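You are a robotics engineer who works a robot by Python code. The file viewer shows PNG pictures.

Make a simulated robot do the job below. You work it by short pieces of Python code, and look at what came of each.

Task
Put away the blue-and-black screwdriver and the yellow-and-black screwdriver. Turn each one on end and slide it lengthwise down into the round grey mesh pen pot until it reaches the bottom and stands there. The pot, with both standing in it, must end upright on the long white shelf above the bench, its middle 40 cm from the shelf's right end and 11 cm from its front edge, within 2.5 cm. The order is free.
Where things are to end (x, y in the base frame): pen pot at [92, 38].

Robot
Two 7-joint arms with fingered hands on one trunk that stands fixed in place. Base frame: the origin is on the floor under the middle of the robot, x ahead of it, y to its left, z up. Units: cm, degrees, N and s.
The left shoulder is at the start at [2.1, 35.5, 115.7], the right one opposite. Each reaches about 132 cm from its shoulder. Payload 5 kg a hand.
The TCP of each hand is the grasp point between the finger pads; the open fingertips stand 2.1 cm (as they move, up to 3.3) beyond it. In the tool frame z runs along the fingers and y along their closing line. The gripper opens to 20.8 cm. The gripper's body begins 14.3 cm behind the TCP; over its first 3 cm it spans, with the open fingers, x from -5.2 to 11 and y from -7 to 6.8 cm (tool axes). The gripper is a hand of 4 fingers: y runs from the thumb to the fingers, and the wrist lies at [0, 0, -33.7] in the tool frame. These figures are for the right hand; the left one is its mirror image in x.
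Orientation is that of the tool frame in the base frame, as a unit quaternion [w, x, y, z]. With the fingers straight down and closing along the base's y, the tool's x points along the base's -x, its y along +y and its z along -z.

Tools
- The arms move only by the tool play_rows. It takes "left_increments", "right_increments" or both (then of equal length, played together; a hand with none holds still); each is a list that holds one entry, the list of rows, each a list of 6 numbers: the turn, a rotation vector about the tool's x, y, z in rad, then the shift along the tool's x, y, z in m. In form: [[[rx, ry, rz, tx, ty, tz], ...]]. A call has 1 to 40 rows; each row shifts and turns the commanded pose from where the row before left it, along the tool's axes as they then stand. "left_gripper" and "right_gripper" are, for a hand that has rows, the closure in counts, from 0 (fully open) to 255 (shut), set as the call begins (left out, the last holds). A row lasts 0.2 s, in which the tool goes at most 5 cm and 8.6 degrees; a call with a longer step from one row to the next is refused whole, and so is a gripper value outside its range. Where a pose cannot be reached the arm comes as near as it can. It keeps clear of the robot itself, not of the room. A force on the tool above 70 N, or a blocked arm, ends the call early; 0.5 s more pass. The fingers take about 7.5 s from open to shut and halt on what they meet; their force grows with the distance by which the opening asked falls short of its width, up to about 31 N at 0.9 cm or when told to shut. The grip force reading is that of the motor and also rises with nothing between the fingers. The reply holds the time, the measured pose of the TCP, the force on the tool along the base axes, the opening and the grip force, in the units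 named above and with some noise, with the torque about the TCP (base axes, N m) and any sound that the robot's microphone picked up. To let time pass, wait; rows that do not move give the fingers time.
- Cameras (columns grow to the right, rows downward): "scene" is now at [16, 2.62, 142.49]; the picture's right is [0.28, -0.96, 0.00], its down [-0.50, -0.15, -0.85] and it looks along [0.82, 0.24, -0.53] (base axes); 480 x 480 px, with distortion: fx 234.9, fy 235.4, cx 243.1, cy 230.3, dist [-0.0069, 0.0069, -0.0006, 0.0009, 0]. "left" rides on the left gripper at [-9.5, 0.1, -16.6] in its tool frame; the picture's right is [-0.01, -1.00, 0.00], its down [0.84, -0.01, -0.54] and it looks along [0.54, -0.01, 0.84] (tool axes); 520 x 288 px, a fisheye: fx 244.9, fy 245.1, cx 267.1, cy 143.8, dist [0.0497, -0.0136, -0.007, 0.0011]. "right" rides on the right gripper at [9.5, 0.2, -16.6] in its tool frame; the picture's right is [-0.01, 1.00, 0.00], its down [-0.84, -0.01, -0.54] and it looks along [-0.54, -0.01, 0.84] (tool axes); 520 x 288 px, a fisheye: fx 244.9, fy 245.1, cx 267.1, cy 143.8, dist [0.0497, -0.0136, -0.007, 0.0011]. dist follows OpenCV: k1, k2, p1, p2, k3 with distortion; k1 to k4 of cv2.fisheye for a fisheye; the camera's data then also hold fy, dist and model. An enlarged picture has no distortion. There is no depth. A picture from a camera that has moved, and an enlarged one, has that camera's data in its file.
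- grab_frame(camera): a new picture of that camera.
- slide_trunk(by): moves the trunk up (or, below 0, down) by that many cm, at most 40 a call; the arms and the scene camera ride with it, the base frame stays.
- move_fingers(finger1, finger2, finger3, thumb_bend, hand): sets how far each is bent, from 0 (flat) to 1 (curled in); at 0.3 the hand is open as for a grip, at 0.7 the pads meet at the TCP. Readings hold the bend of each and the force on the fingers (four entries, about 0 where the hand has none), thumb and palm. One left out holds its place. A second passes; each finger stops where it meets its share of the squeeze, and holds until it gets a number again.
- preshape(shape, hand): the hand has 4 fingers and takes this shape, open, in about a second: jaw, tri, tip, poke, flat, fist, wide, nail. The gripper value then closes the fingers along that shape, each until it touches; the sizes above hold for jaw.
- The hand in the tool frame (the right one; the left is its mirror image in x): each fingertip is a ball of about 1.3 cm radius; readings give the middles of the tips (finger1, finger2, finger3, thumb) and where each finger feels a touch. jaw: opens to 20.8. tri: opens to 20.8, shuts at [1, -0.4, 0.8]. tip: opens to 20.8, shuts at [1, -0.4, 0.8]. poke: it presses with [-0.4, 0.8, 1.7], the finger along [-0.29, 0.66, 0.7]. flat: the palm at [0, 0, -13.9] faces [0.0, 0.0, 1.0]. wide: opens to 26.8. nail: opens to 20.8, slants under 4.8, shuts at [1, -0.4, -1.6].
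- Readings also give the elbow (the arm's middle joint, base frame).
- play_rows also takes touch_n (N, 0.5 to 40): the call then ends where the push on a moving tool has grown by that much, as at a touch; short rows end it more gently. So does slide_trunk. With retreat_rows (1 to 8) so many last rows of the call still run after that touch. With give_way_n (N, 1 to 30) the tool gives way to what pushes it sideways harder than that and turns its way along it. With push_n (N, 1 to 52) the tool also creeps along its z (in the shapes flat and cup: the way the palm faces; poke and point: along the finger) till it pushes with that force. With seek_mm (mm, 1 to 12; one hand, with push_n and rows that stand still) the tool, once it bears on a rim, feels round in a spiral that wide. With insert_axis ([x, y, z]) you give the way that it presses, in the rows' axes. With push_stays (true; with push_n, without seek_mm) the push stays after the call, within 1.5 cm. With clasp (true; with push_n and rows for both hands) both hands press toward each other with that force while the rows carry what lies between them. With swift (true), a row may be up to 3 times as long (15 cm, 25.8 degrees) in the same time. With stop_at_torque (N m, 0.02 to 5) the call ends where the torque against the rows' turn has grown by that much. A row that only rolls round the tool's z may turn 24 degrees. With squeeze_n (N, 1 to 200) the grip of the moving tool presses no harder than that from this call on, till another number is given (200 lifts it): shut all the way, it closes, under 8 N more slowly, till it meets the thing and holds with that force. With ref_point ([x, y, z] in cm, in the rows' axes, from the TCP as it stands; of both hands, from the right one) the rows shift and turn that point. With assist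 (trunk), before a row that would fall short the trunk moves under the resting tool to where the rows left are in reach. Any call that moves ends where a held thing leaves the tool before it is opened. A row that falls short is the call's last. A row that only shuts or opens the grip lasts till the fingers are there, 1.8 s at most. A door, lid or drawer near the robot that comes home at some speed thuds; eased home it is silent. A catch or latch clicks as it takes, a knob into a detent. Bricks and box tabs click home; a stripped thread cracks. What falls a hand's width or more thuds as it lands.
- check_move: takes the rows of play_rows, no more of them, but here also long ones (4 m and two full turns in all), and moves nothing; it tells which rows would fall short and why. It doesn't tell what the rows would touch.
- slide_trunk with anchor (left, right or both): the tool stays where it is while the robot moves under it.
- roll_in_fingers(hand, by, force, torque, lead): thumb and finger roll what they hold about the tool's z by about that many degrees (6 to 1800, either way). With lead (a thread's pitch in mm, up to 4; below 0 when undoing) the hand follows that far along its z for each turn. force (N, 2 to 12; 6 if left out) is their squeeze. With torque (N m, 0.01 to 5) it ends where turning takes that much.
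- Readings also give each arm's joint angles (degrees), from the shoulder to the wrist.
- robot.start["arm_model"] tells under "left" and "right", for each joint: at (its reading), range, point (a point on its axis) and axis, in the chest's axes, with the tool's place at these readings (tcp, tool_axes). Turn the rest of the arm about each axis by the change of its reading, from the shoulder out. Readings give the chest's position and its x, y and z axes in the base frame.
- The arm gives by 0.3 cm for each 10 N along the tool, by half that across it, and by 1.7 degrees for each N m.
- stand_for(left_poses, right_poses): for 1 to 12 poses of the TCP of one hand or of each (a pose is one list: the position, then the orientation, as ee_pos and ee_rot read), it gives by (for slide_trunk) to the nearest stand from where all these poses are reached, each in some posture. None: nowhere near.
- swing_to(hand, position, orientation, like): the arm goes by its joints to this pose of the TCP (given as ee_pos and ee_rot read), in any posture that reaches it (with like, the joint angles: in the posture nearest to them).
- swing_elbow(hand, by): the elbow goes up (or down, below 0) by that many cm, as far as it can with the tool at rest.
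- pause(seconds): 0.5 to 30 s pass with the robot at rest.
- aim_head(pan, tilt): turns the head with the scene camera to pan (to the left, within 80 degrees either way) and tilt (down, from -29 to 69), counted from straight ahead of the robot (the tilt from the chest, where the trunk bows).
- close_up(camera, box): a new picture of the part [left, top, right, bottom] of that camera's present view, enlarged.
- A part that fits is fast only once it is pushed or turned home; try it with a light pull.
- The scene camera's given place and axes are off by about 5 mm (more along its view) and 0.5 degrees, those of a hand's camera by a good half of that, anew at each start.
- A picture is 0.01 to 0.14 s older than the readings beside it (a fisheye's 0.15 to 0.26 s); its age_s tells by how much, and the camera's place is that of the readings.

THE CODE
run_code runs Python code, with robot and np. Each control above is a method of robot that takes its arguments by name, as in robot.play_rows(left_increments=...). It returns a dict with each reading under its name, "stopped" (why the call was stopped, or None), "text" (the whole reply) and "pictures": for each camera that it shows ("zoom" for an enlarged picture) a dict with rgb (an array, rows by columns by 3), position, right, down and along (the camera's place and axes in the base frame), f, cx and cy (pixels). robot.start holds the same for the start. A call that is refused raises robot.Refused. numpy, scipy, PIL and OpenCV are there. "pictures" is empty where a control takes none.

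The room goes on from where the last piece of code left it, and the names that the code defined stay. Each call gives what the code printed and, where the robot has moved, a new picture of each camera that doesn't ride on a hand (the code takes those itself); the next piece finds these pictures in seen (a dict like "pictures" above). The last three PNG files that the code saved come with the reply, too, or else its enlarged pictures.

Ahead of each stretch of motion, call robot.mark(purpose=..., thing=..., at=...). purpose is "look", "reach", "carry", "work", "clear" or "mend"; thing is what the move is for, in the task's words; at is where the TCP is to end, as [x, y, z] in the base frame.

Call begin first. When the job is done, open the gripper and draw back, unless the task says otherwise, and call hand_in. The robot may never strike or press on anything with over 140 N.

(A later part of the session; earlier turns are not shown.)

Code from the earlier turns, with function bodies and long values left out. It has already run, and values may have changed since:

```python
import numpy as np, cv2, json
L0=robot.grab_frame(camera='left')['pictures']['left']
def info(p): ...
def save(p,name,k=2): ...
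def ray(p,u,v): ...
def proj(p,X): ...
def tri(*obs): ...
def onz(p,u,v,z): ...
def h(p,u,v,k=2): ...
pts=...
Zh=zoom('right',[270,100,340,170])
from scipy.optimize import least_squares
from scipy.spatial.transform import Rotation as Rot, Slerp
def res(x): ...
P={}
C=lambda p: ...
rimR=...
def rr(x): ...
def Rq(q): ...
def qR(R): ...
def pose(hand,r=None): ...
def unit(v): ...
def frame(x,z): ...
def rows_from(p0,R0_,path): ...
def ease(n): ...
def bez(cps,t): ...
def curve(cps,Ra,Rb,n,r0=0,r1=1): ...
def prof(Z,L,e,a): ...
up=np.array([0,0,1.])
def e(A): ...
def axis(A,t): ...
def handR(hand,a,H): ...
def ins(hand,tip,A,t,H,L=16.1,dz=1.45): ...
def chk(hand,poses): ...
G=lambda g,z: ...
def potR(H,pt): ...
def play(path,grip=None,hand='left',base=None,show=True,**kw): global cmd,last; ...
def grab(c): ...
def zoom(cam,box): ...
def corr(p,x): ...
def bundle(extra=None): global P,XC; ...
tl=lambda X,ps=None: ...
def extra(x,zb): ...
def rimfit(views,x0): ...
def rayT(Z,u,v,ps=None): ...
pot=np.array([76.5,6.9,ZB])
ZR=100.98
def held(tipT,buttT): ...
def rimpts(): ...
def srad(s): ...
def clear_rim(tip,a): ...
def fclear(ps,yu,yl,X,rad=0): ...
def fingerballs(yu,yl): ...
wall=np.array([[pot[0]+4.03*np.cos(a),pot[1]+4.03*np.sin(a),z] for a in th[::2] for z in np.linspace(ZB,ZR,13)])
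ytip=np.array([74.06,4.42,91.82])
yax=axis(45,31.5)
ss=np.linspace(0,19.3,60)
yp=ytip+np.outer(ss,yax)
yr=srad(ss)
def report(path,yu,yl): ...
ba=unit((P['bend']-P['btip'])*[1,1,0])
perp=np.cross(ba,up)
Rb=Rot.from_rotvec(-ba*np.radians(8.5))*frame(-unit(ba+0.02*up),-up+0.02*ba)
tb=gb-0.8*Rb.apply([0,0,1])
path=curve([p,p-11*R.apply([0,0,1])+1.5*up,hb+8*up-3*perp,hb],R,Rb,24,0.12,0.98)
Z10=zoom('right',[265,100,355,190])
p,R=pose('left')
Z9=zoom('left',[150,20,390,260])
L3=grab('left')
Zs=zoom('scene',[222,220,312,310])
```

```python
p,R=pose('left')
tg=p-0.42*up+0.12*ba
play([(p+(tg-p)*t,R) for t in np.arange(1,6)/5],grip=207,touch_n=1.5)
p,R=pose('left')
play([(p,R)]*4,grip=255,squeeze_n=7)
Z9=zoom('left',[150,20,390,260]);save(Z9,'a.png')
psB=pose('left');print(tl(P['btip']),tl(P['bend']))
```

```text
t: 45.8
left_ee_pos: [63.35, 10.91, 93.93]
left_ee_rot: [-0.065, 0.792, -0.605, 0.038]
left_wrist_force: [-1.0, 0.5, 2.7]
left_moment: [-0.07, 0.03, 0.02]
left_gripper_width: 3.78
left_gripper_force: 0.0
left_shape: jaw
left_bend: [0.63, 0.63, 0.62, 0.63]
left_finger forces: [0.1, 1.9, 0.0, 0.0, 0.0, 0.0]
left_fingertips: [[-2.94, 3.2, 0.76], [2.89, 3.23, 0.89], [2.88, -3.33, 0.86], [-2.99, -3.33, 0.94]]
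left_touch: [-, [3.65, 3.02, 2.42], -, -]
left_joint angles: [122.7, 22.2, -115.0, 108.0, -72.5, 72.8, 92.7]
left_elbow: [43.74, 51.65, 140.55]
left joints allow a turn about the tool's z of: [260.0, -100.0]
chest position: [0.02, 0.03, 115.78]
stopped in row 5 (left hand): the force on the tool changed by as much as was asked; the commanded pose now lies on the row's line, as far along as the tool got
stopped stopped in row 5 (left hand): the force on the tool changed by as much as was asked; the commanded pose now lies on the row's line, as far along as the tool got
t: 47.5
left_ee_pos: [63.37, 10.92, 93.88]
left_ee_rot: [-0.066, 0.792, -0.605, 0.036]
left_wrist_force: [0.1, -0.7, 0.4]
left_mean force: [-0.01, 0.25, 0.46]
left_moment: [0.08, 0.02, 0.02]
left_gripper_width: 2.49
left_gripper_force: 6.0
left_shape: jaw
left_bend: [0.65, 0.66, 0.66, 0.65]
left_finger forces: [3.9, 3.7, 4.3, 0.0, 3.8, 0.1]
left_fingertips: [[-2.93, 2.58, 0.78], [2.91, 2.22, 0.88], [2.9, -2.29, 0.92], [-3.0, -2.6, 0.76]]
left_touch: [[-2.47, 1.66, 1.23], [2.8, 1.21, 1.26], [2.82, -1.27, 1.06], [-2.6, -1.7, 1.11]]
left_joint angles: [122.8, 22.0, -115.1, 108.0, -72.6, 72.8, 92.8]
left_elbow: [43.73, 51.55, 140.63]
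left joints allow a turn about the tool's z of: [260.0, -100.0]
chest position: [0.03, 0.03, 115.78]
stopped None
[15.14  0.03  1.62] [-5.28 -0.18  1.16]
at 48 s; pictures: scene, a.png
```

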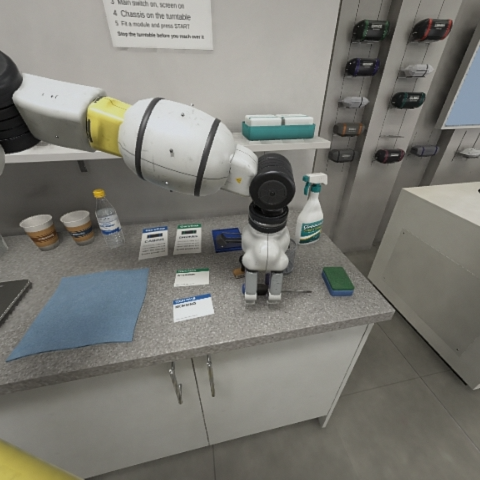

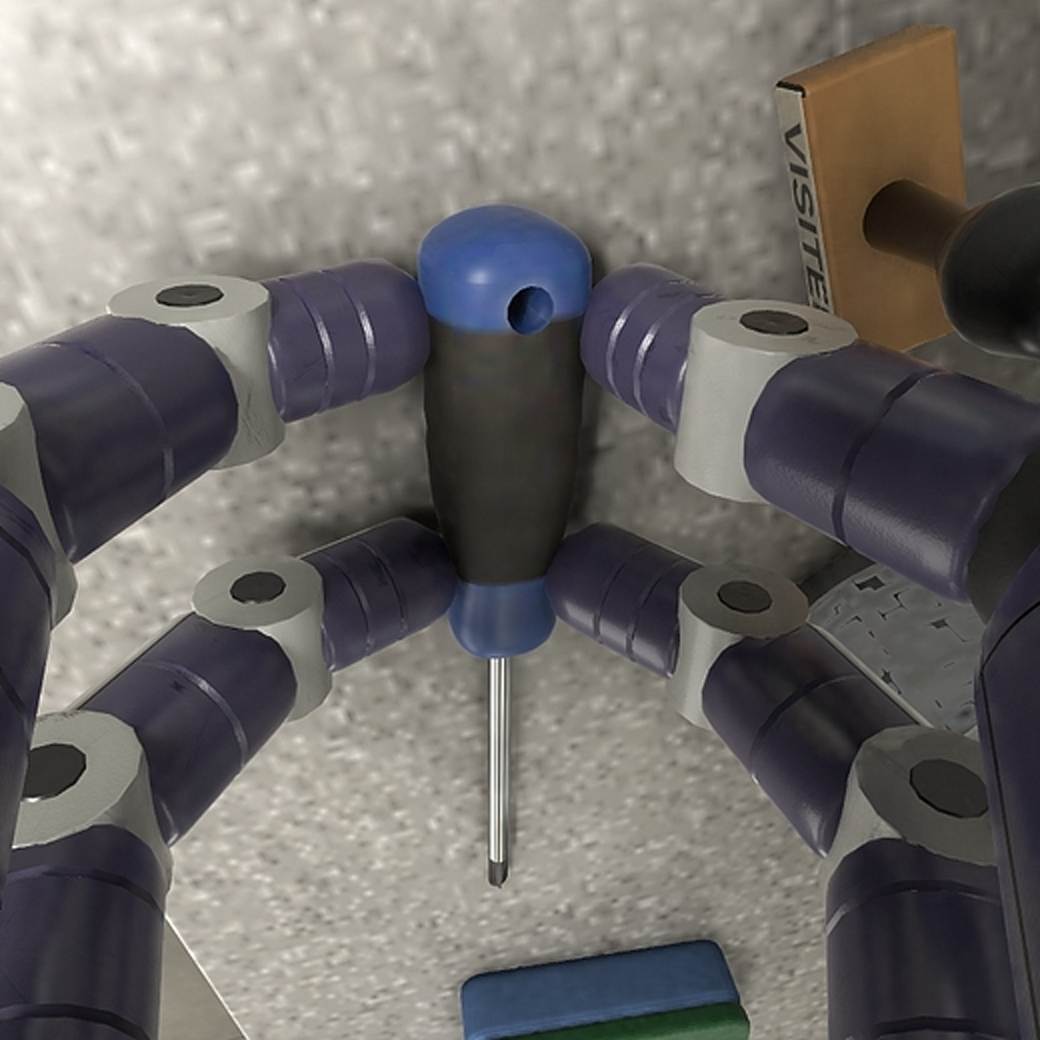

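```python
tipB=np.array([15.1,0.03,1.6]);fB,axB=held(tipB,[-5.35,0.0,1.1])
ZF=91.89
def evalpose(x,yo=3.6):
    tx,ty,A,t,H=x;tip=np.array([pot[0]+tx,pot[1]+ty,ZF]);a=axis(A,t);ps=fB(tip,a,H)
    bp=tip+np.outer(ss,a)
    by=(np.linalg.norm(bp[:,None]-yp[None],axis=2)-yr[:,None]-yr[None]).min()
    RP=rimpts()
    return dict(gap=clear_rim(tip,a),by=by,fr=min(fclear(ps,2.6,2.25,RP),fclear(ps,yo,yo,RP),fclear(ps,3,3,RP)),fy=min(fclear(ps,2.6,2.25,yp,yr),fclear(ps,yo,yo,yp,yr)),r=np.hypot(tx,ty),pitch=np.degrees(np.arcsin(-ps[1].apply([0,0,1])[2])))
from scipy.optimize import minimize
rng=np.random.default_rng(0);out=[]
for A in(-60,-75,-90,-105):
  for k in range(5):
    def cost(y):
        v=evalpose([y[0],y[1],A,y[2]*10,y[3]*20]);m=lambda a:max(0,a)
        return abs(v['gap']-0.2)+10*(m(.45-v['by'])+m(.3-v['fr'])+m(.7-v['fy'])+m(v['r']-3.0))+m(3-v['pitch'])
    o=minimize(cost,[rng.uniform(-2.5,1.5),rng.uniform(0,2),rng.uniform(1,2.4),(A+rng.uniform(45,80))/20],method='Nelder-Mead',options=dict(maxfev=350))
    x=[o.x[0],o.x[1],A,o.x[2]*10,o.x[3]*20];print(round(o.fun,2),np.round(x,1),{k:round(float(v),2) for k,v in evalpose(x).items()})
robot.mark(purpose='carry',thing='blue-and-black screwdriver',at=[76.5,3.0,106.0])
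p,R=pose('left')
play([(p+(up*2.5-0.5*perp)*t,R) for t in ease(4)])
Z9=zoom('left',[150,20,390,260]);save(Z9,'a.png')
```

```text
0.0 [  0.1   0.8 -60.   31.8  21.5] {'gap': 0.2, 'by': 1.34, 'fr': 1.34, 'fy': 1.92, 'r': 0.79, 'pitch': 6.41}
0.0 [  0.8   0.5 -60.   26.7  13.9] {'gap': 0.2, 'by': 1.78, 'fr': 1.71, 'fy': 0.79, 'r': 0.95, 'pitch': 9.2}
0.0 [ -0.5   0.7 -60.   34.9   1.7] {'gap': 0.2, 'by': 0.94, 'fr': 1.02, 'fy': 0.8, 'r': 0.88, 'pitch': 19.5}
0.0 [ -0.9   0.2 -60.   31.1  -2.4] {'gap': 0.2, 'by': 0.46, 'fr': 1.29, 'fy': 0.83, 'r': 0.94, 'pitch': 19.21}
0.0 [ -0.7   0.2 -60.   29.1  -0.3] {'gap': 0.2, 'by': 0.58, 'fr': 1.49, 'fy': 0.82, 'r': 0.72, 'pitch': 16.99}
0.0 [ -2.5   0.2 -75.   19.5  -7.4] {'gap': 0.2, 'by': 0.53, 'fr': 1.68, 'fy': 2.18, 'r': 2.49, 'pitch': 9.03}
0.0 [ -0.    0.6 -75.   22.5   4.3] {'gap': 0.2, 'by': 0.46, 'fr': 1.3, 'fy': 1.2, 'r': 0.63, 'pitch': 5.68}
0.0 [  0.3   0.8 -75.   33.5  -5.7] {'gap': 0.2, 'by': 1.16, 'fr': 1.18, 'fy': 1.28, 'r': 0.88, 'pitch': 14.41}
0.0 [ -2.3   1.2 -75.   22.  -13.1] {'gap': 0.2, 'by': 0.59, 'fr': 1.06, 'fy': 1.35, 'r': 2.56, 'pitch': 12.11}
0.0 [ -0.6   1.1 -75.   37.2  -8.9] {'gap': 0.2, 'by': 0.46, 'fr': 0.85, 'fy': 1.61, 'r': 1.22, 'pitch': 18.28}
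0.43 [ -0.2  -0.2 -90.   28.  -33.3] {'gap': 0.63, 'by': 0.45, 'fr': 1.51, 'fy': 0.7, 'r': 0.35, 'pitch': 17.58}
0.0 [ -1.6   1.4 -90.   21.6  -4.8] {'gap': 0.2, 'by': 0.46, 'fr': 1.03, 'fy': 2.35, 'r': 2.13, 'pitch': 3.21}
0.0 [ -2.3   1.6 -90.   21.7 -35.4] {'gap': 0.2, 'by': 1.12, 'fr': 1.37, 'fy': 0.88, 'r': 2.78, 'pitch': 14.3}
0.0 [  1.1   0.2 -90.   19.8  -6.7] {'gap': 0.2, 'by': 1.18, 'fr': 1.44, 'fy': 0.76, 'r': 1.07, 'pitch': 3.71}
0.0 [ -2.2   1.1 -90.   21.4  -5.7] {'gap': 0.2, 'by': 0.82, 'fr': 1.47, 'fy': 2.83, 'r': 2.43, 'pitch': 3.54}
0.0 [  -2.5   -0.3 -105.     8.9  -38.2] {'gap': 0.2, 'by': 0.86, 'fr': 2.15, 'fy': 1.31, 'r': 2.53, 'pitch': 4.91}
0.0 [  -1.8    0.5 -105.    17.1  -26.5] {'gap': 0.2, 'by': 0.61, 'fr': 1.8, 'fy': 2.08, 'r': 1.87, 'pitch': 4.86}
0.0 [  -1.8    0.2 -105.    15.2  -26.3] {'gap': 0.2, 'by': 0.49, 'fr': 1.9, 'fy': 2.03, 'r': 1.85, 'pitch': 4.38}
0.0 [  -0.8    2.1 -105.    22.7  -20.8] {'gap': 0.2, 'by': 0.54, 'fr': 0.72, 'fy': 1.7, 'r': 2.25, 'pitch': 3.71}
4.65 [  -0.     2.6 -105.    27.7  -20.2] {'gap': -0.04, 'by': 0.01, 'fr': 0.3, 'fy': 1.42, 'r': 2.63, 'pitch': 3.94}
t: 48.7
left_ee_pos: [62.99, 10.8, 96.14]
left_ee_rot: [-0.065, 0.793, -0.605, 0.037]
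left_wrist_force: [0.2, -0.4, -1.1]
left_moment: [0.02, 0.07, 0.01]
left_gripper_width: 2.54
left_gripper_force: 7.1
left_shape: jaw
left_bend: [0.65, 0.67, 0.66, 0.65]
left_finger forces: [5.3, 4.9, 5.3, 0.0, 5.1, 0.1]
left_fingertips: [[-2.93, 2.58, 0.78], [2.91, 2.22, 0.88], [2.9, -2.29, 0.92], [-3.0, -2.6, 0.76]]
left_touch: [[-2.48, 1.63, 1.12], [2.79, 1.19, 1.19], [2.77, -1.24, 1.08], [-2.66, -1.63, 1.08]]
left_joint angles: [124.1, 22.4, -113.7, 107.9, -71.0, 74.5, 92.3]
left_elbow: [42.99, 51.76, 141.75]
left joints allow a turn about the tool's z of: [260.0, -100.0]
chest position: [0.03, 0.03, 115.78]
stopped None
at 49 s; pictures: scene, a.png
```

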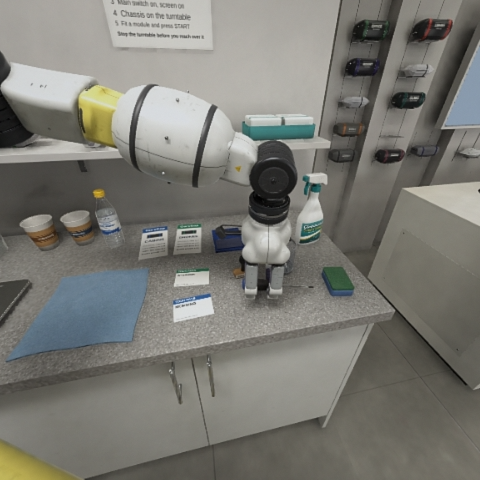

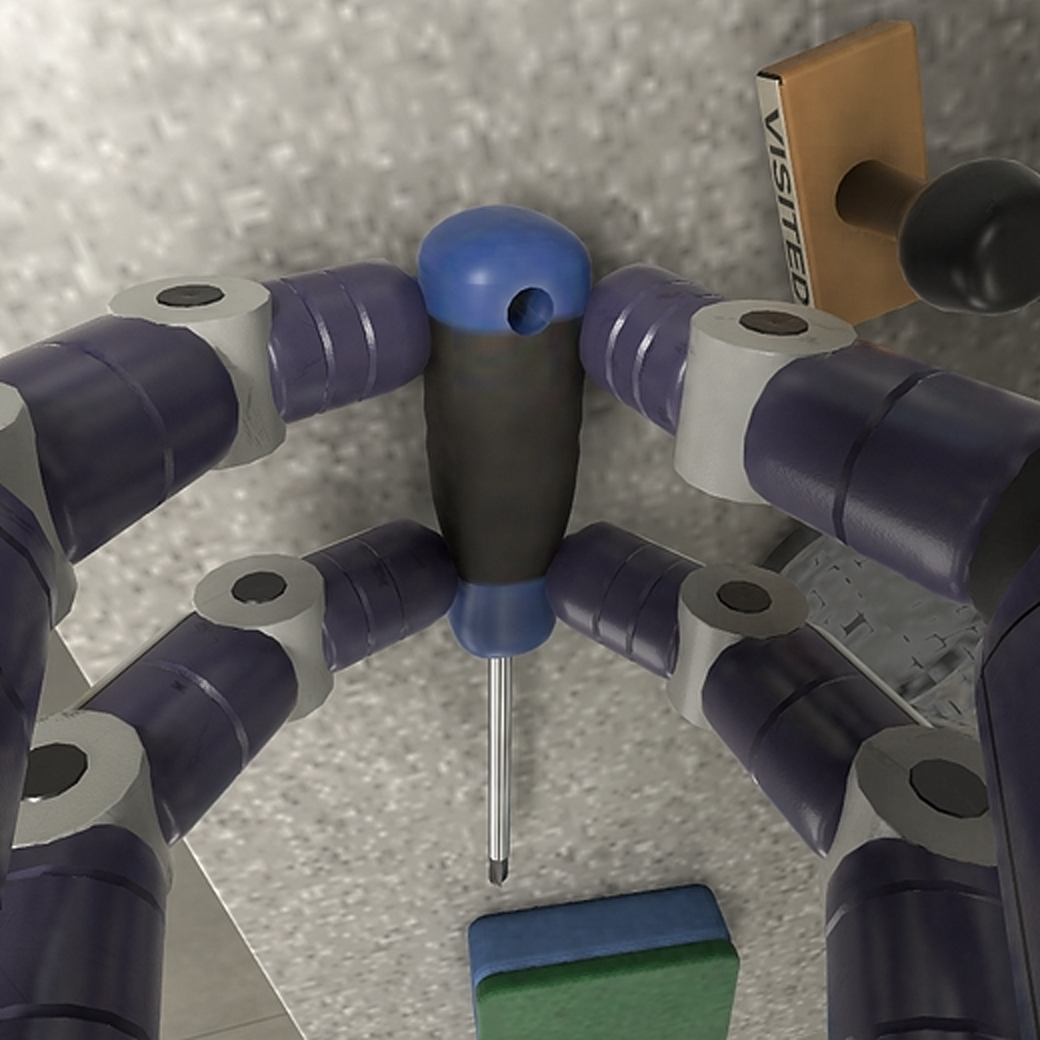

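```python
def lat(tip,a):
    D=rimpts()[:120]-tip;s=D@a;r=np.linalg.norm(D-np.outer(s,a),axis=1);i=r.argmin();return r[i]-1.37,s[i],s.max()
def ev(x):
    v=evalpose(x);v['lat'],v['s'],v['smax']=lat(np.array([pot[0]+x[0],pot[1]+x[1],ZF]),axis(x[2],x[3]));return v
for A in(-75,-90,-105):
  for st in([-2,2],[1.2,1.8]):
    def cost(y):
        v=ev([y[0],y[1],A,y[2]*10,y[3]*20]);m=lambda a:max(0,a)
        return 3*abs(v['lat']-0.2)+3*abs(v['s']-10.62)-min(v['by'],.7)-min(v['fr'],.4)-0.5*min(v['fy'],1.5)+10*m(v['r']-2.95)+m(7-v['pitch'])
    o=minimize(cost,st+[2.3,(A+70)/20],method='Nelder-Mead',options=dict(maxfev=500))
    x=[o.x[0],o.x[1],A,o.x[2]*10,o.x[3]*20];print(round(o.fun,2),np.round(x,2),{k:round(float(v),2) for k,v in ev(x).items()})
o,d=rayT(Z9,498,886)
for x in(14.9,15.1):print(o+d*(x-o[0])/d[0])
```

```text
-1.64 [ -2.04   2.11 -75.    24.68  -4.28] {'gap': 0.32, 'by': 0.56, 'fr': 0.43, 'fy': 1.37, 'r': 2.93, 'pitch': 9.92, 'lat': 0.2, 's': 10.62, 'smax': 10.92}
-0.23 [ -0.2    1.93 -75.    23.74  -7.82] {'gap': 0.32, 'by': -0.06, 'fr': 0.35, 'fy': -0.14, 'r': 1.94, 'pitch': 10.98, 'lat': 0.2, 's': 10.62, 'smax': 10.63}
-1.41 [ -1.33   2.46 -90.    24.51 -22.66] {'gap': 0.32, 'by': 0.57, 'fr': 0.47, 'fy': 0.9, 'r': 2.8, 'pitch': 11.26, 'lat': 0.2, 's': 10.62, 'smax': 10.88}
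-0.39 [  1.04   2.27 -90.    24.39 -12.76] {'gap': 0.31, 'by': 0.42, 'fr': 0.12, 'fy': -0.29, 'r': 2.49, 'pitch': 7.0, 'lat': 0.2, 's': 10.62, 'smax': 10.79}
-1.47 [  -0.65    2.81 -105.     24.89  -34.38] {'gap': 0.3, 'by': 0.7, 'fr': 0.41, 'fy': 0.74, 'r': 2.89, 'pitch': 10.04, 'lat': 0.2, 's': 10.62, 'smax': 10.93}
-0.31 [   1.3     1.79 -105.     23.93  -28.23] {'gap': 0.32, 'by': 0.25, 'fr': 0.24, 'fy': -0.34, 'r': 2.21, 'pitch': 7.08, 'lat': 0.2, 's': 10.62, 'smax': 10.7}
[14.9         0.08565497  1.39049877]
[15.1         0.0842841   1.53933722]
at 49 s; pictures: none, as the robot has not moved
```

```python
tipB=np.array([15.08,0.08,1.53]);fB,axB=held(tipB,[-5.4,0.0,1.05])
xb=[-1.7,2.28,-85,24.6,-8];print({k:round(float(v),2) for k,v in ev(xb).items()})
A2,H2=xb[2],xb[4]
tH=pot+np.array([-1.1,-1.3,12.4]);hov=fB(tH,axis(A2,10),H2)
p,R=pose('left');t0=p+R.apply(tipB)
path=[(q-S.apply(tipB),S) for q,S in curve([t0,t0+up*7-1.5*perp,tH+up*3-5*e(45),tH],R,hov[1],22,0.06,0.98)]
report(path[1::2],2.6,2.25)
def rep2(path):
    for q,S in path:
        tp=q+S.apply(tipB);a=S.apply(axB);bp=tp+np.outer(ss,a)
        print((tp-pot).round(2),'wall %.2f rim %.2f yellow %.2f'%((np.linalg.norm(bp[:,None]-wall[None],axis=2)-yr[:,None]).min(),clear_rim(tp,a),(np.linalg.norm(bp[:,None]-yp[None],axis=2)-yr[:,None]-yr[None]).min()))
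rep2(path[1::2])
tFb=np.array([pot[0]+xb[0],pot[1]+xb[1],ZF]);aF=axis(A2,xb[3])
tE=tFb+2.0*aF;E2=fB(tE,axis(A2,23),H2)
pathI=[(q-S.apply(tipB),S) for q,S in curve([tH,tH-4*axis(A2,10),tE],hov[1],E2[1],14)]
report(pathI[1::2],2.6,2.25);rep2(pathI[1::2]+[fB(tFb,aF,H2)])
rows=np.array(rows_from(p,R,path));print(np.degrees(np.linalg.norm(rows[:,:3],axis=1)).max())
chk('left',path+pathI+[fB(tFb,aF,H2)])
```

```text
{'gap': 0.21, 'by': 0.64, 'fr': 0.47, 'fy': 1.63, 'r': 2.84, 'pitch': 7.11, 'lat': 0.07, 's': 10.53, 'smax': 10.86}
[62.9 10.8 96.6] pot 2.37 knob 2.71 base 4.36 yellow 6.09 bench 2.90 wrist [ 58.   9. 130.]
[63.4 10.9 98.5] pot 2.52 knob 2.84 base 5.40 yellow 6.32 bench 4.55 wrist [ 58.   8. 132.]
[ 65.5  11.2 102.3] pot 2.79 knob 4.15 base 8.85 yellow 5.99 bench 7.76 wrist [ 56.   4. 134.]
[ 68.2  11.  107. ] pot 4.40 knob 7.44 base 11.98 yellow 6.44 bench 11.77 wrist [ 53.   1. 135.]
[ 71.   10.1 111.8] pot 7.29 knob 11.45 base 15.22 yellow 6.26 bench 15.98 wrist [ 50.  -2. 136.]
[ 73.2   8.6 115.8] pot 10.19 knob 14.23 base 18.69 yellow 7.77 bench 19.73 wrist [ 47.  -2. 134.]
[ 74.5   6.8 118.5] pot 12.78 knob 16.55 base 21.12 yellow 7.84 bench 22.35 wrist [ 44.  -1. 131.]
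[ 74.9   5.1 119.6] pot 14.16 knob 17.98 base 22.66 yellow 8.38 bench 23.77 wrist [ 42.   2. 127.]
[ 74.7   3.7 119.5] pot 14.27 knob 18.19 base 23.06 yellow 8.70 bench 23.65 wrist [ 41.   5. 124.]
[ 74.3   3.  118.9] pot 13.55 knob 17.92 base 22.89 yellow 8.74 bench 22.07 wrist [ 41.   7. 121.]
[ 74.5   3.1 118.7] pot 13.28 knob 17.66 base 22.67 yellow 8.40 bench 21.80 wrist [ 41.   8. 121.]
[ -9.46 -10.58   3.43] wall 6.97 rim 9.31 yellow 8.89
[ -9.58 -10.53   4.73] wall 6.63 rim 7.96 yellow 9.35
[ -9.46 -10.18   6.58] wall 4.97 rim 5.07 yellow 9.00
[-8.89 -9.4   8.65] wall 3.93 rim 4.24 yellow 7.54
[-7.8  -8.16 10.59] wall 5.33 rim 5.33 yellow 6.43
[-6.34 -6.6  12.11] wall 5.29 rim 5.28 yellow 6.87
[-4.73 -4.94 13.  ] wall 4.11 rim 7.29 yellow 7.73
[-3.24 -3.44 13.24] wall 3.40 rim 9.00 yellow 6.14
[-2.08 -2.28 13.  ] wall 3.22 rim 9.00 yellow 4.57
[-1.35 -1.55 12.6 ] wall 3.28 rim 9.00 yellow 3.48
[-1.1 -1.3 12.4] wall 3.33 rim 9.00 yellow 3.07
[ 74.5   3.  118.2] pot 12.80 knob 17.34 base 22.31 yellow 8.13 bench 21.27 wrist [ 41.   8. 120.]
[ 74.5   2.8 116.9] pot 11.48 knob 16.45 base 21.33 yellow 7.42 bench 19.83 wrist [ 41.   7. 119.]
[ 74.5   2.6 115. ] pot 9.52 knob 15.08 base 19.81 yellow 6.48 bench 17.70 wrist [ 41.   7. 118.]
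[ 74.4   2.5 112.7] pot 7.18 knob 13.38 base 17.92 yellow 5.36 bench 15.17 wrist [ 41.   7. 116.]
[ 74.3   2.5 110.3] pot 4.84 knob 11.64 base 15.97 yellow 4.25 bench 12.66 wrist [ 41.   7. 114.]
[ 74.3   2.6 108.5] pot 3.05 knob 10.26 base 14.42 yellow 3.46 bench 10.70 wrist [ 41.   7. 112.]
[ 74.2   2.6 107.7] pot 2.34 knob 9.71 base 13.79 yellow 3.18 bench 9.91 wrist [ 41.   7. 112.]
[-1.11 -1.22 11.96] wall 3.04 rim 9.00 yellow 2.81
[-1.14 -0.97 10.75] wall 2.48 rim 2.73 yellow 2.20
[-1.21 -0.54  8.96] wall 2.32 rim 2.11 yellow 1.82
[-1.32  0.04  6.82] wall 2.19 rim 1.98 yellow 0.91
[-1.46  0.69  4.68] wall 1.94 rim 1.74 yellow 0.74
[-1.58  1.23  3.01] wall 1.67 rim 1.46 yellow 0.71
[-1.63  1.45  2.34] wall 1.44 rim 1.33 yellow 0.69
[-1.7   2.28  0.52] wall 0.32 rim 0.21 yellow 0.64
9.882165987662642
every row is in reach
left fingertips at the last pose, as now bent (base frame): [[75.5, 4.0, 109.5], [75.1, 6.1, 104.1], [74.3, 2.0, 102.3], [74.6, -0.7, 107.5]]
at 49 s; pictures: scene
```

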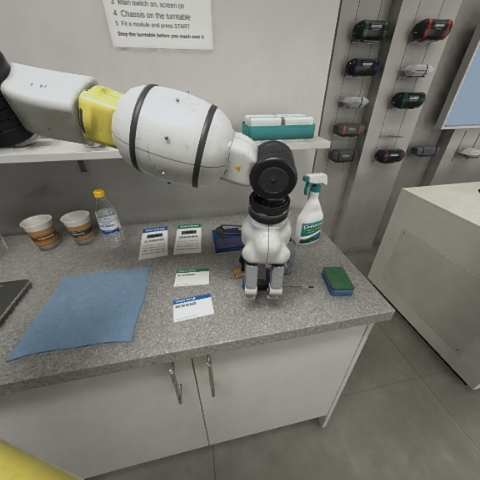

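```python
p,R=pose('left');t0=p+R.apply(tipB)
path=[(q-S.apply(tipB),S) for q,S in curve([t0,t0+up*7-1.5*perp,tH+up*3-5*e(45),tH],R,hov[1],27,0.06,0.98)]
robot.mark(purpose='carry',thing='blue-and-black screwdriver',at=fB(tFb,aF,H2)[0].tolist())
play(path)
p,R=pose('left');print('tip',p+R.apply(tipB)-pot)
Z7=zoom('left',[190,140,340,288]);save(Z7,'a.png')
Z6=zoom('right',[265,100,355,190]);save(Z6,'b.png')
Z8=zoom('scene',[245,200,325,280]);save(Z8,'c.png')
```

```text
t: 54.2
left_ee_pos: [74.35, 3.08, 118.89]
left_ee_rot: [0.684, 0.109, 0.721, 0.01]
left_wrist_force: [0.0, 0.9, -1.4]
left_moment: [0.0, -0.01, -0.05]
left_gripper_width: 2.56
left_gripper_force: 6.7
left_shape: jaw
left_bend: [0.65, 0.67, 0.66, 0.65]
left_finger forces: [5.4, 4.9, 5.4, 0.0, 5.6, 0.0]
left_fingertips: [[-2.93, 2.58, 0.78], [2.91, 2.22, 0.88], [2.9, -2.29, 0.92], [-3.0, -2.6, 0.76]]
left_touch: [[-2.47, 1.73, 1.14], [2.79, 1.22, 1.02], [2.77, -1.31, 1.11], [-2.61, -1.7, 1.12]]
left_joint angles: [145.9, 5.6, -134.0, 130.2, -150.0, 76.1, 43.1]
left_elbow: [33.19, 37.86, 156.41]
left joints allow a turn about the tool's z of: [230.0, -170.0]
chest position: [0.05, 0.04, 115.81]
stopped None
tip [-1.23208367 -1.37069416 12.5897612 ]
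at 54 s; pictures: scene, a.png, b.png, c.png
```

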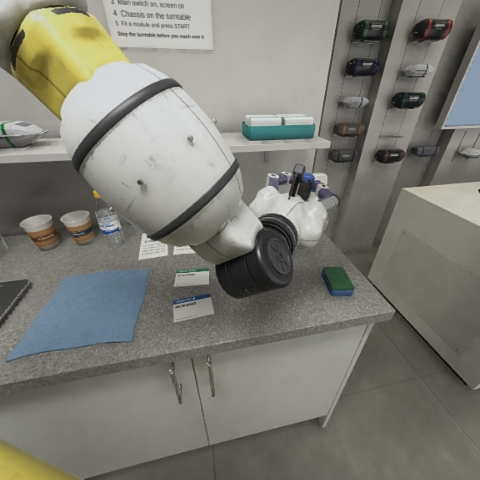

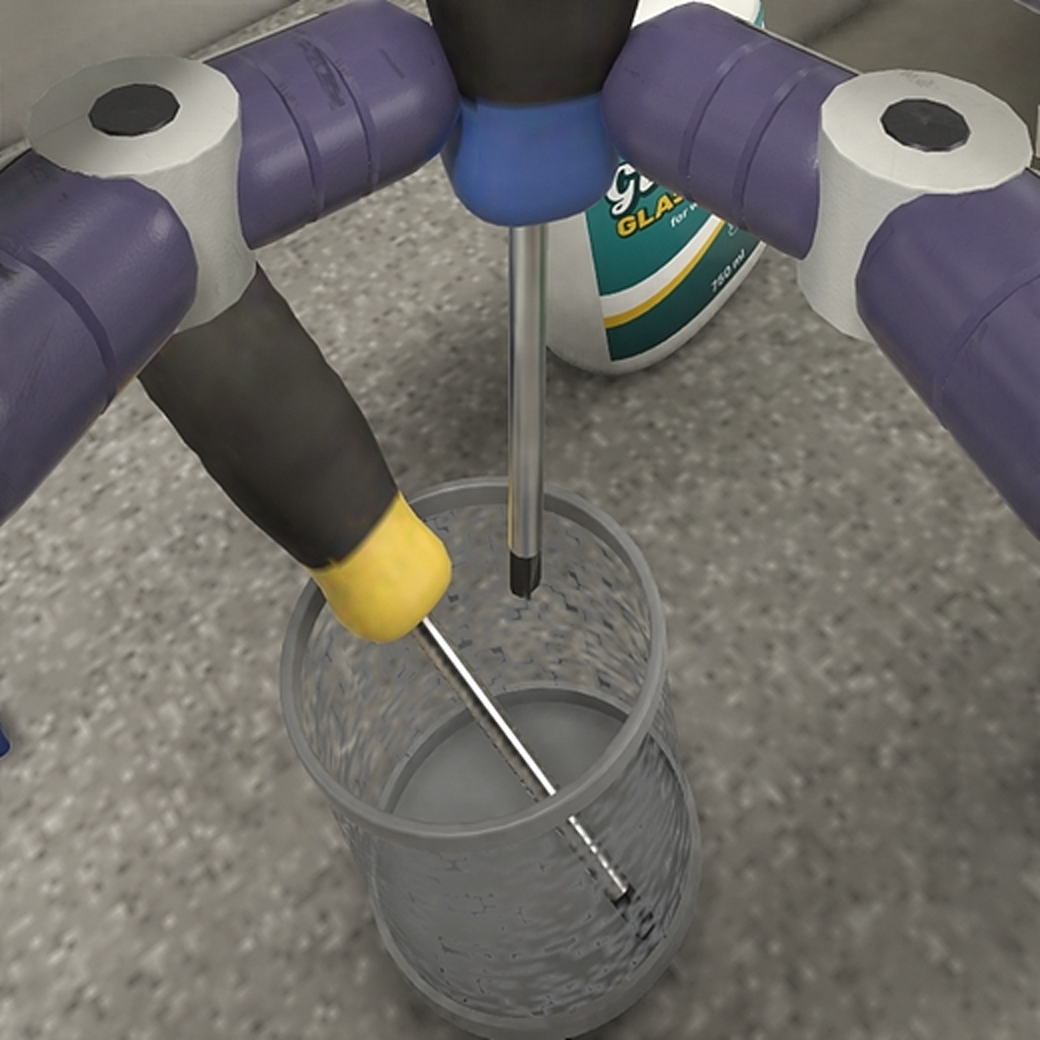

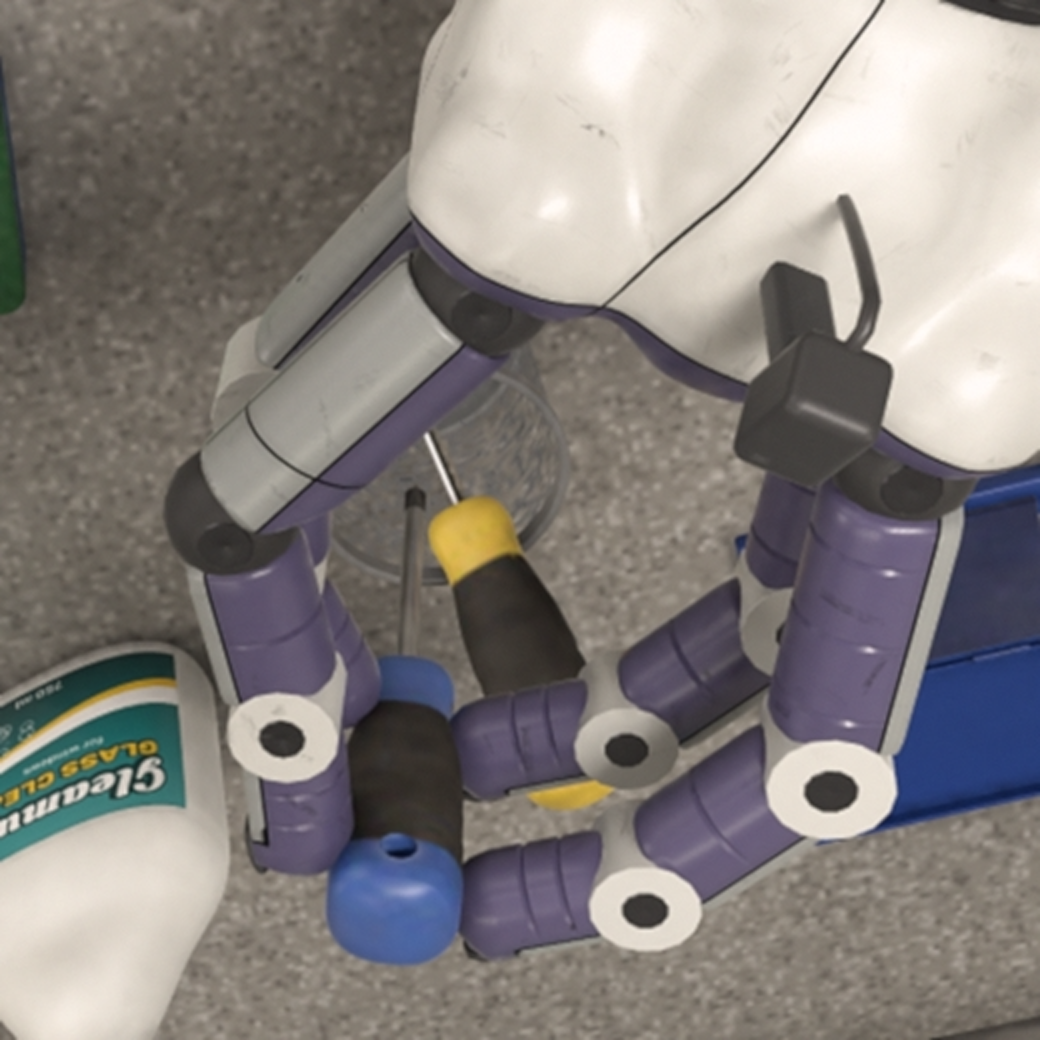

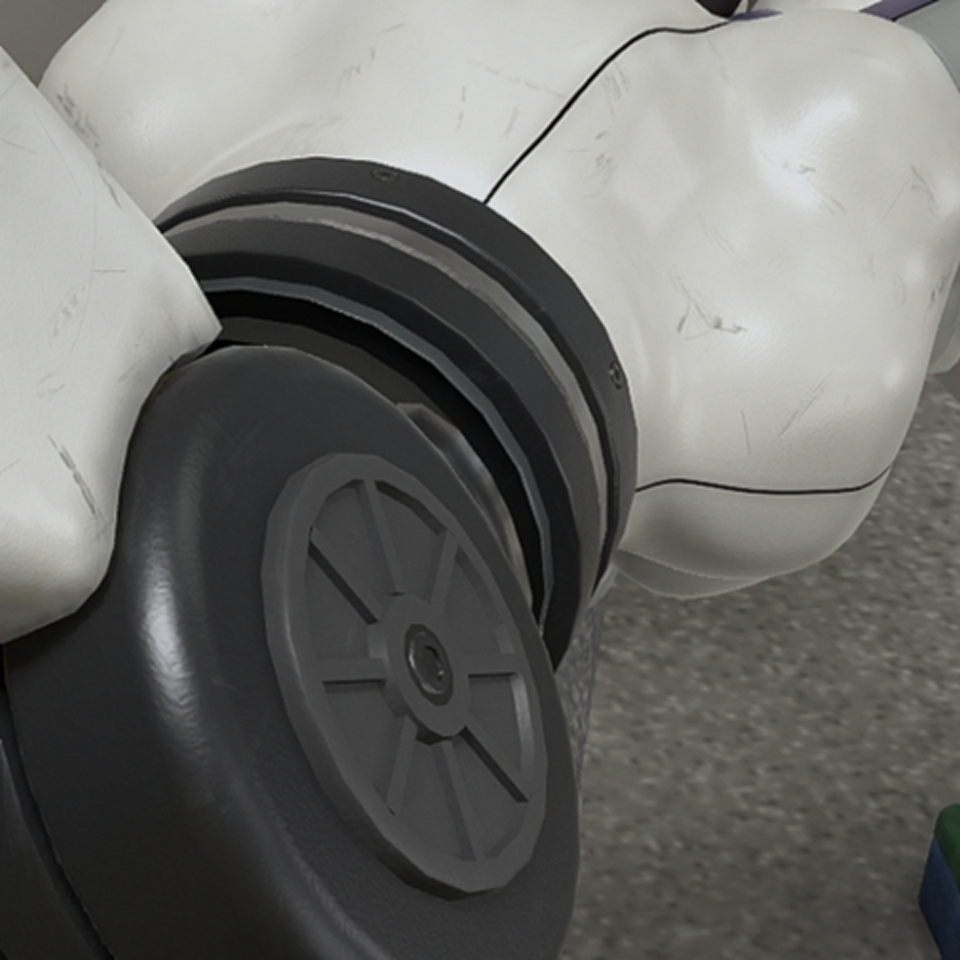

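```python
X=tri(h(C(Z7),526,600),h(C(Z6),416,490));print(X,tl(X[0]))
o,d=rayT(Z7,526,600);print(o+d*(15.08-o[0])/d[0])
rimL2=[(280,680),(295,607),(420,487),(500,477),(590,501),(648,560),(666,640),(645,725),(580,795),(450,833),(350,815),(295,755)]
Q=np.array([onz(*h(C(Z7),u,v),ZR) for u,v in rimL2])
so=least_squares(lambda x:np.hypot(Q[:,0]-x[0],Q[:,1]-x[1])-x[2],[76,6,4]);print(so.x)
rimfit([(Zh,rimR),(Z7,rimL2)],[76,6,101,4])
def plane(Z,a,b):
    o,d1=ray(*h(C(Z),*a));o,d2=ray(*h(C(Z),*b));n=unit(np.cross(d1,d2));return n,n@o
def line2(p1_,p2_,zs):
    return [np.linalg.solve(np.array([p1_[0],p2_[0],up]),[p1_[1],p2_[1],z]) for z in zs]
a_,b_=line2(plane(Z7,(419,627),(619,897)),plane(Z10,(365,291),(458,500)),[91.82,100])
print(a_,b_,unit(b_-a_),yax)
```

```text
(array([ 76.07,   5.74, 102.6 ]), [0.14, 0.14]) [16.42  0.18  2.38]
[15.08        0.12567923  1.23440502]
[76.40131714  7.03968107  4.03103646]
rim [ 77.05   7.12 100.05   4.14] [-0.05  0.04  0.   -0.13 -0.07 -0.11 -0.09 -0.02  0.04  0.04  0.01 -0.06
  0.02  0.01  0.04 -0.08 -0.03  0.02  0.04  0.11  0.07 -0.04  0.13  0.11]
[76.63427403  6.14335854 91.82      ] [ 79.73296431   9.33949981 100.        ] [0.33273194 0.34319606 0.8783541 ] [0.36946228 0.36946228 0.85264016]
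at 54 s; pictures: none, as the robot has not moved
```

```python
ps,Rs=pose('left',robot.start);camT=Rs.inv().apply(L0['position']-ps)
camR=Rs.inv()*Rot.from_matrix(np.stack([L0['right'],L0['down'],L0['along']],1));print(camT)
def settled():
    g=grab('left');R=Rot.from_matrix(np.stack([g['right'],g['down'],g['along']],1))*camR.inv()
    return g['position']-R.apply(camT),R
p,R=settled();print(p,p-cmd[0],np.degrees((R*cmd[1].inv()).as_rotvec()))
o,d=rayT(Z7,526,600,(p,R));print(o+d*(15.08-o[0])/d[0])
for pl in(plane(Z7,(419,627),(619,897)),plane(Z10,(365,291),(458,500))):
    print(pl[0].round(2),[round(pl[0]@(ytip+s*yax)-pl[1],2) for s in(0,5,10)])
print(proj(C(Z7),[ytip,ytip+1.5*yax,ytip+10.2*yax])*2)
```

```text
[ -9.40143191   0.35732071 -16.43      ]
[ 74.19628901   3.0792216  118.81371249] [-0.26551926 -0.04966624  0.11832804] [-0.10304245  0.01902597 -0.02136672]
[15.08        0.16302145  1.423559  ]
[-0.45  0.88 -0.17] [np.float64(-0.36), np.float64(-0.3), np.float64(-0.25)]
[ 0.59 -0.8   0.09] [np.float64(-0.12), np.float64(-0.13), np.float64(-0.14)]
[[661.16802887 926.69968779]
 [626.91968446 881.48261221]
 [415.03398347 601.7361917 ]]
at 54 s; pictures: none, as the robot has not moved
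```

```python
camT=np.array([-9.5,0.1,-16.6])
p,R=pose('left');t0=p+R.apply(tipB)
tE=tFb+1.3*aF;E2=fB(tE,axis(A2,23.2),H2)
pathI=[(q-S.apply(tipB),S) for q,S in curve([t0,t0-4*axis(A2,10),tE],R,E2[1],15)]
play(pathI,touch_n=2.5)
p,R=pose('left');print('tip',p+R.apply(tipB)-pot,'want',tE-pot,settled()[0]-p)
Z7=zoom('left',[190,120,340,270]);save(Z7,'a.png')
Z6=zoom('right',[265,100,355,190]);save(Z6,'b.png')
Z8=zoom('scene',[245,200,325,280]);save(Z8,'c.png')
```

```text
t: 59.8
left_ee_pos: [74.3, 2.75, 107.01]
left_ee_rot: [0.66, 0.195, 0.72, 0.085]
left_wrist_force: [-0.9, -0.3, -1.6]
left_moment: [0.0, -0.05, 0.0]
left_gripper_width: 2.61
left_gripper_force: 6.9
left_shape: jaw
left_bend: [0.65, 0.66, 0.66, 0.64]
left_finger forces: [6.0, 4.5, 5.1, 0.1, 5.9, 0.0]
left_fingertips: [[-2.93, 2.58, 0.78], [2.91, 2.22, 0.88], [2.95, -2.18, 0.79], [-3.02, -2.57, 0.77]]
left_touch: [[-2.46, 1.7, 1.13], [2.87, 1.19, 1.27], [2.77, -1.22, 1.06], [-2.54, -1.63, 1.02]]
left_joint angles: [139.1, -3.6, -140.6, 129.8, -153.4, 80.2, 40.9]
left_elbow: [37.76, 29.97, 152.11]
left joints allow a turn about the tool's z of: [20.0, -160.0]
chest position: [0.19, 0.0, 115.8]
stopped None
tip [-1.46528947  1.6469377   1.65395647] want [-1.65283436  1.74089427  1.70200694] [ 0.02242414  0.18048375 -0.02276631]
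at 60 s; pictures: scene, a.png, b.png, c.png
```

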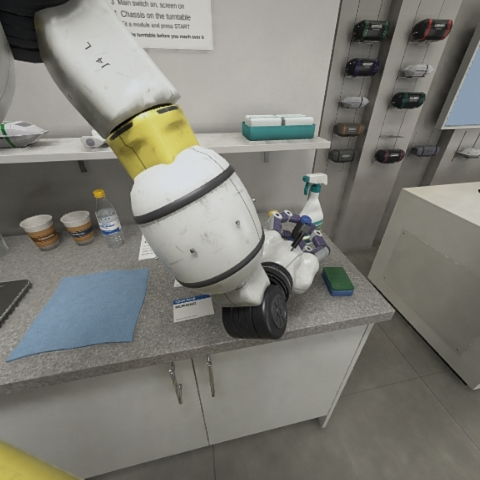

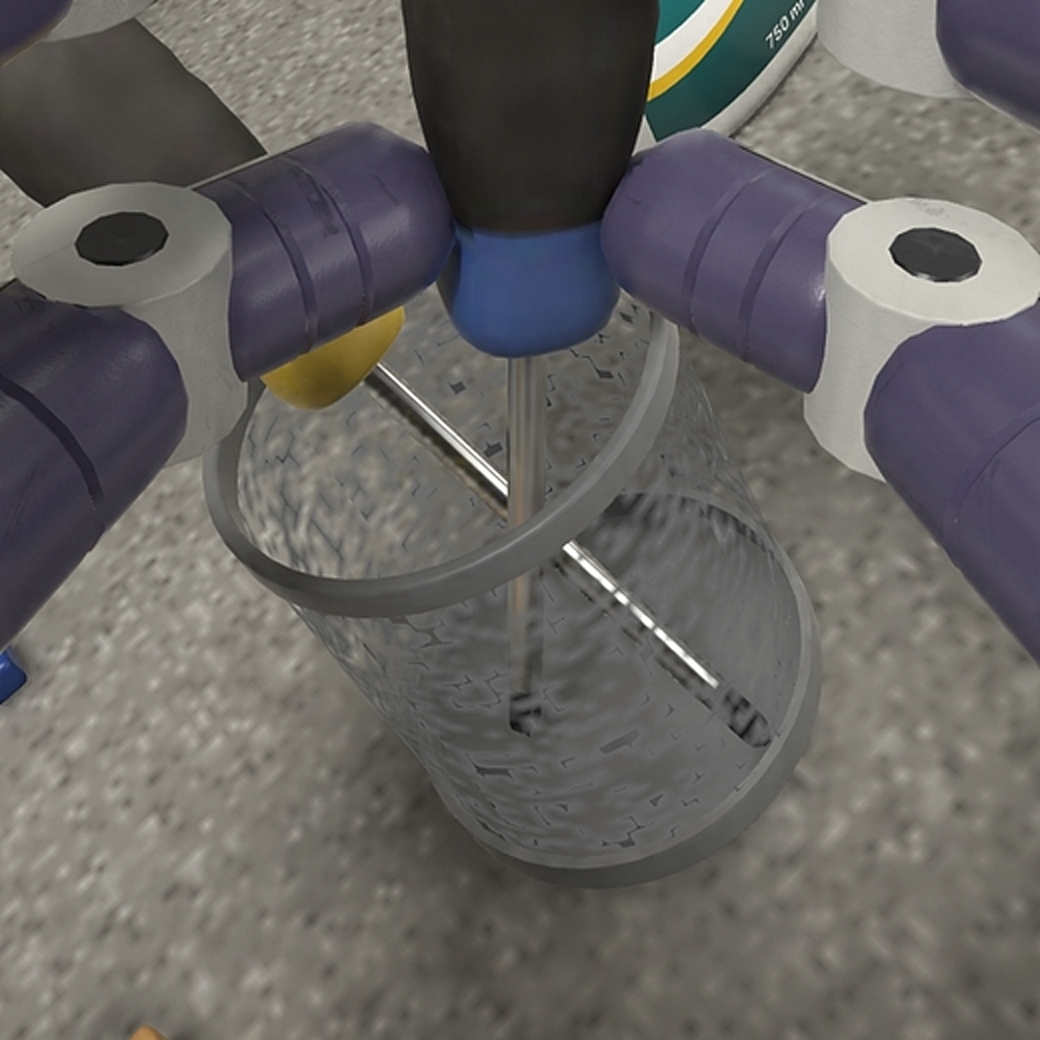

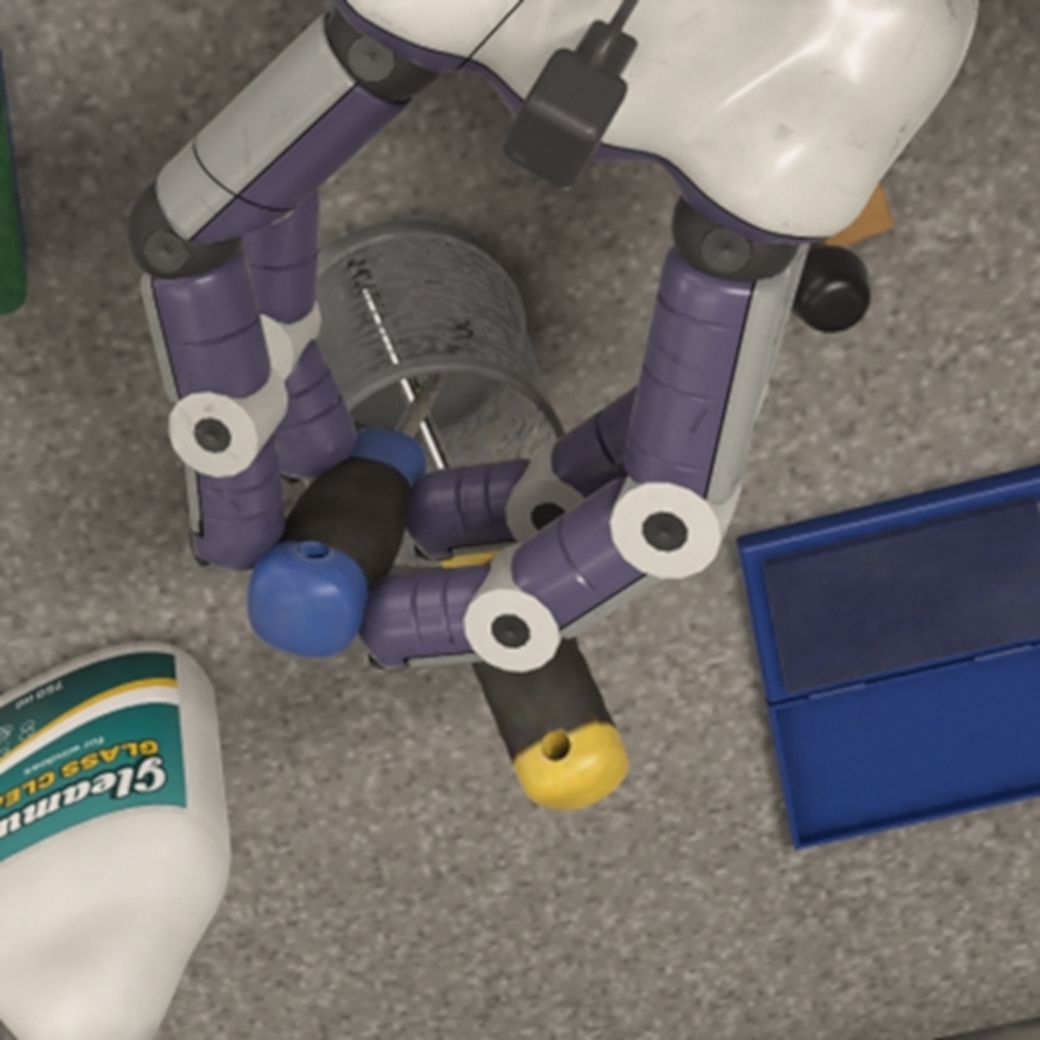

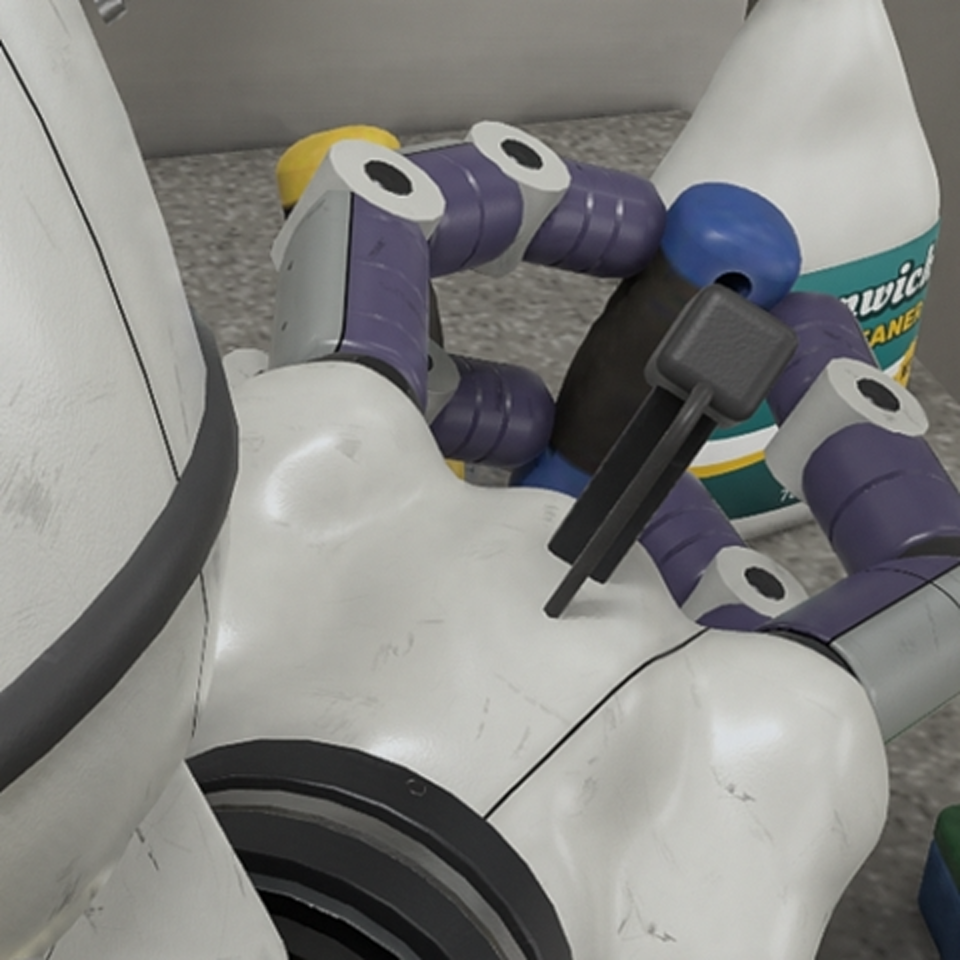

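```python
Q=np.array([onz(*h(C(Z7),u,v),ZR) for u,v in[(250,527),(290,560),(370,580),(470,555),(560,495),(630,410),(651,330)]])
so=least_squares(lambda x:np.hypot(Q[:,0]-x[0],Q[:,1]-x[1])-3.82,[76,6]);print(so.x,so.fun.round(2))
p,R=pose('left');t0=p+R.apply(tipB)
tF=pot+np.array([-1.6,2.3,0.52]);F2=fB(tF,axis(A2,24.0),H2);print(lat(tF,axis(A2,24)))
sl=Slerp([0,1],Rot.concatenate([R,F2[1]]))
path2=[((t0+(tF-t0)*t)-sl(t).apply(tipB),sl(t)) for t in(0.2,0.42,0.62,0.78,0.9,1.0)]+[(F2[0]-0.08*k*up,F2[1]) for k in range(1,7)]
play(path2,touch_n=1.5)
p,R=pose('left');print('tip',p+R.apply(tipB)-pot,lat(p+R.apply(tipB),R.apply(axB)))
Z7=zoom('left',[190,120,340,270]);save(Z7,'a.png')
Z6=zoom('right',[265,100,355,190]);save(Z6,'b.png')
```

```text
[76.42479561  6.73930354] [-0.13 -0.05  0.07  0.08  0.01 -0.03 -0.11]
(np.float64(0.2236437720732516), np.float64(10.517140827413384), np.float64(10.846279080987447))
t: 62.1
left_ee_pos: [74.02, 3.28, 105.72]
left_ee_rot: [0.656, 0.198, 0.722, 0.092]
left_wrist_force: [-0.2, -0.2, 0.6]
left_moment: [0.01, 0.02, 0.01]
left_gripper_width: 2.6
left_gripper_force: 6.5
left_shape: jaw
left_bend: [0.65, 0.66, 0.66, 0.64]
left_finger forces: [6.0, 4.9, 4.9, 0.0, 6.0, 0.0]
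left_fingertips: [[-2.93, 2.58, 0.78], [2.91, 2.22, 0.88], [2.95, -2.18, 0.79], [-3.02, -2.57, 0.77]]
left_touch: [[-2.49, 1.73, 1.13], [2.79, 1.18, 1.22], [2.84, -1.23, 1.09], [-2.63, -1.63, 1.05]]
left_joint angles: [138.0, -3.9, -141.3, 130.0, -153.6, 81.0, 40.8]
left_elbow: [38.19, 29.68, 151.39]
left joints allow a turn about the tool's z of: [20.0, -160.0]
chest position: [0.18, 0.0, 115.8]
stopped in row 9 (left hand): the force on the tool changed by as much as was asked; the commanded pose now lies on the row's line, as far along as the tool got
stopped stopped in row 9 (left hand): the force on the tool changed by as much as was asked; the commanded pose now lies on the row's line, as far along as the tool got
tip [-1.86923025  2.39416769  0.44998391] (np.float64(0.11298302918573833), np.float64(10.52392335479318), np.float64(10.964559805015739))
at 62 s; pictures: scene, a.png, b.png
```

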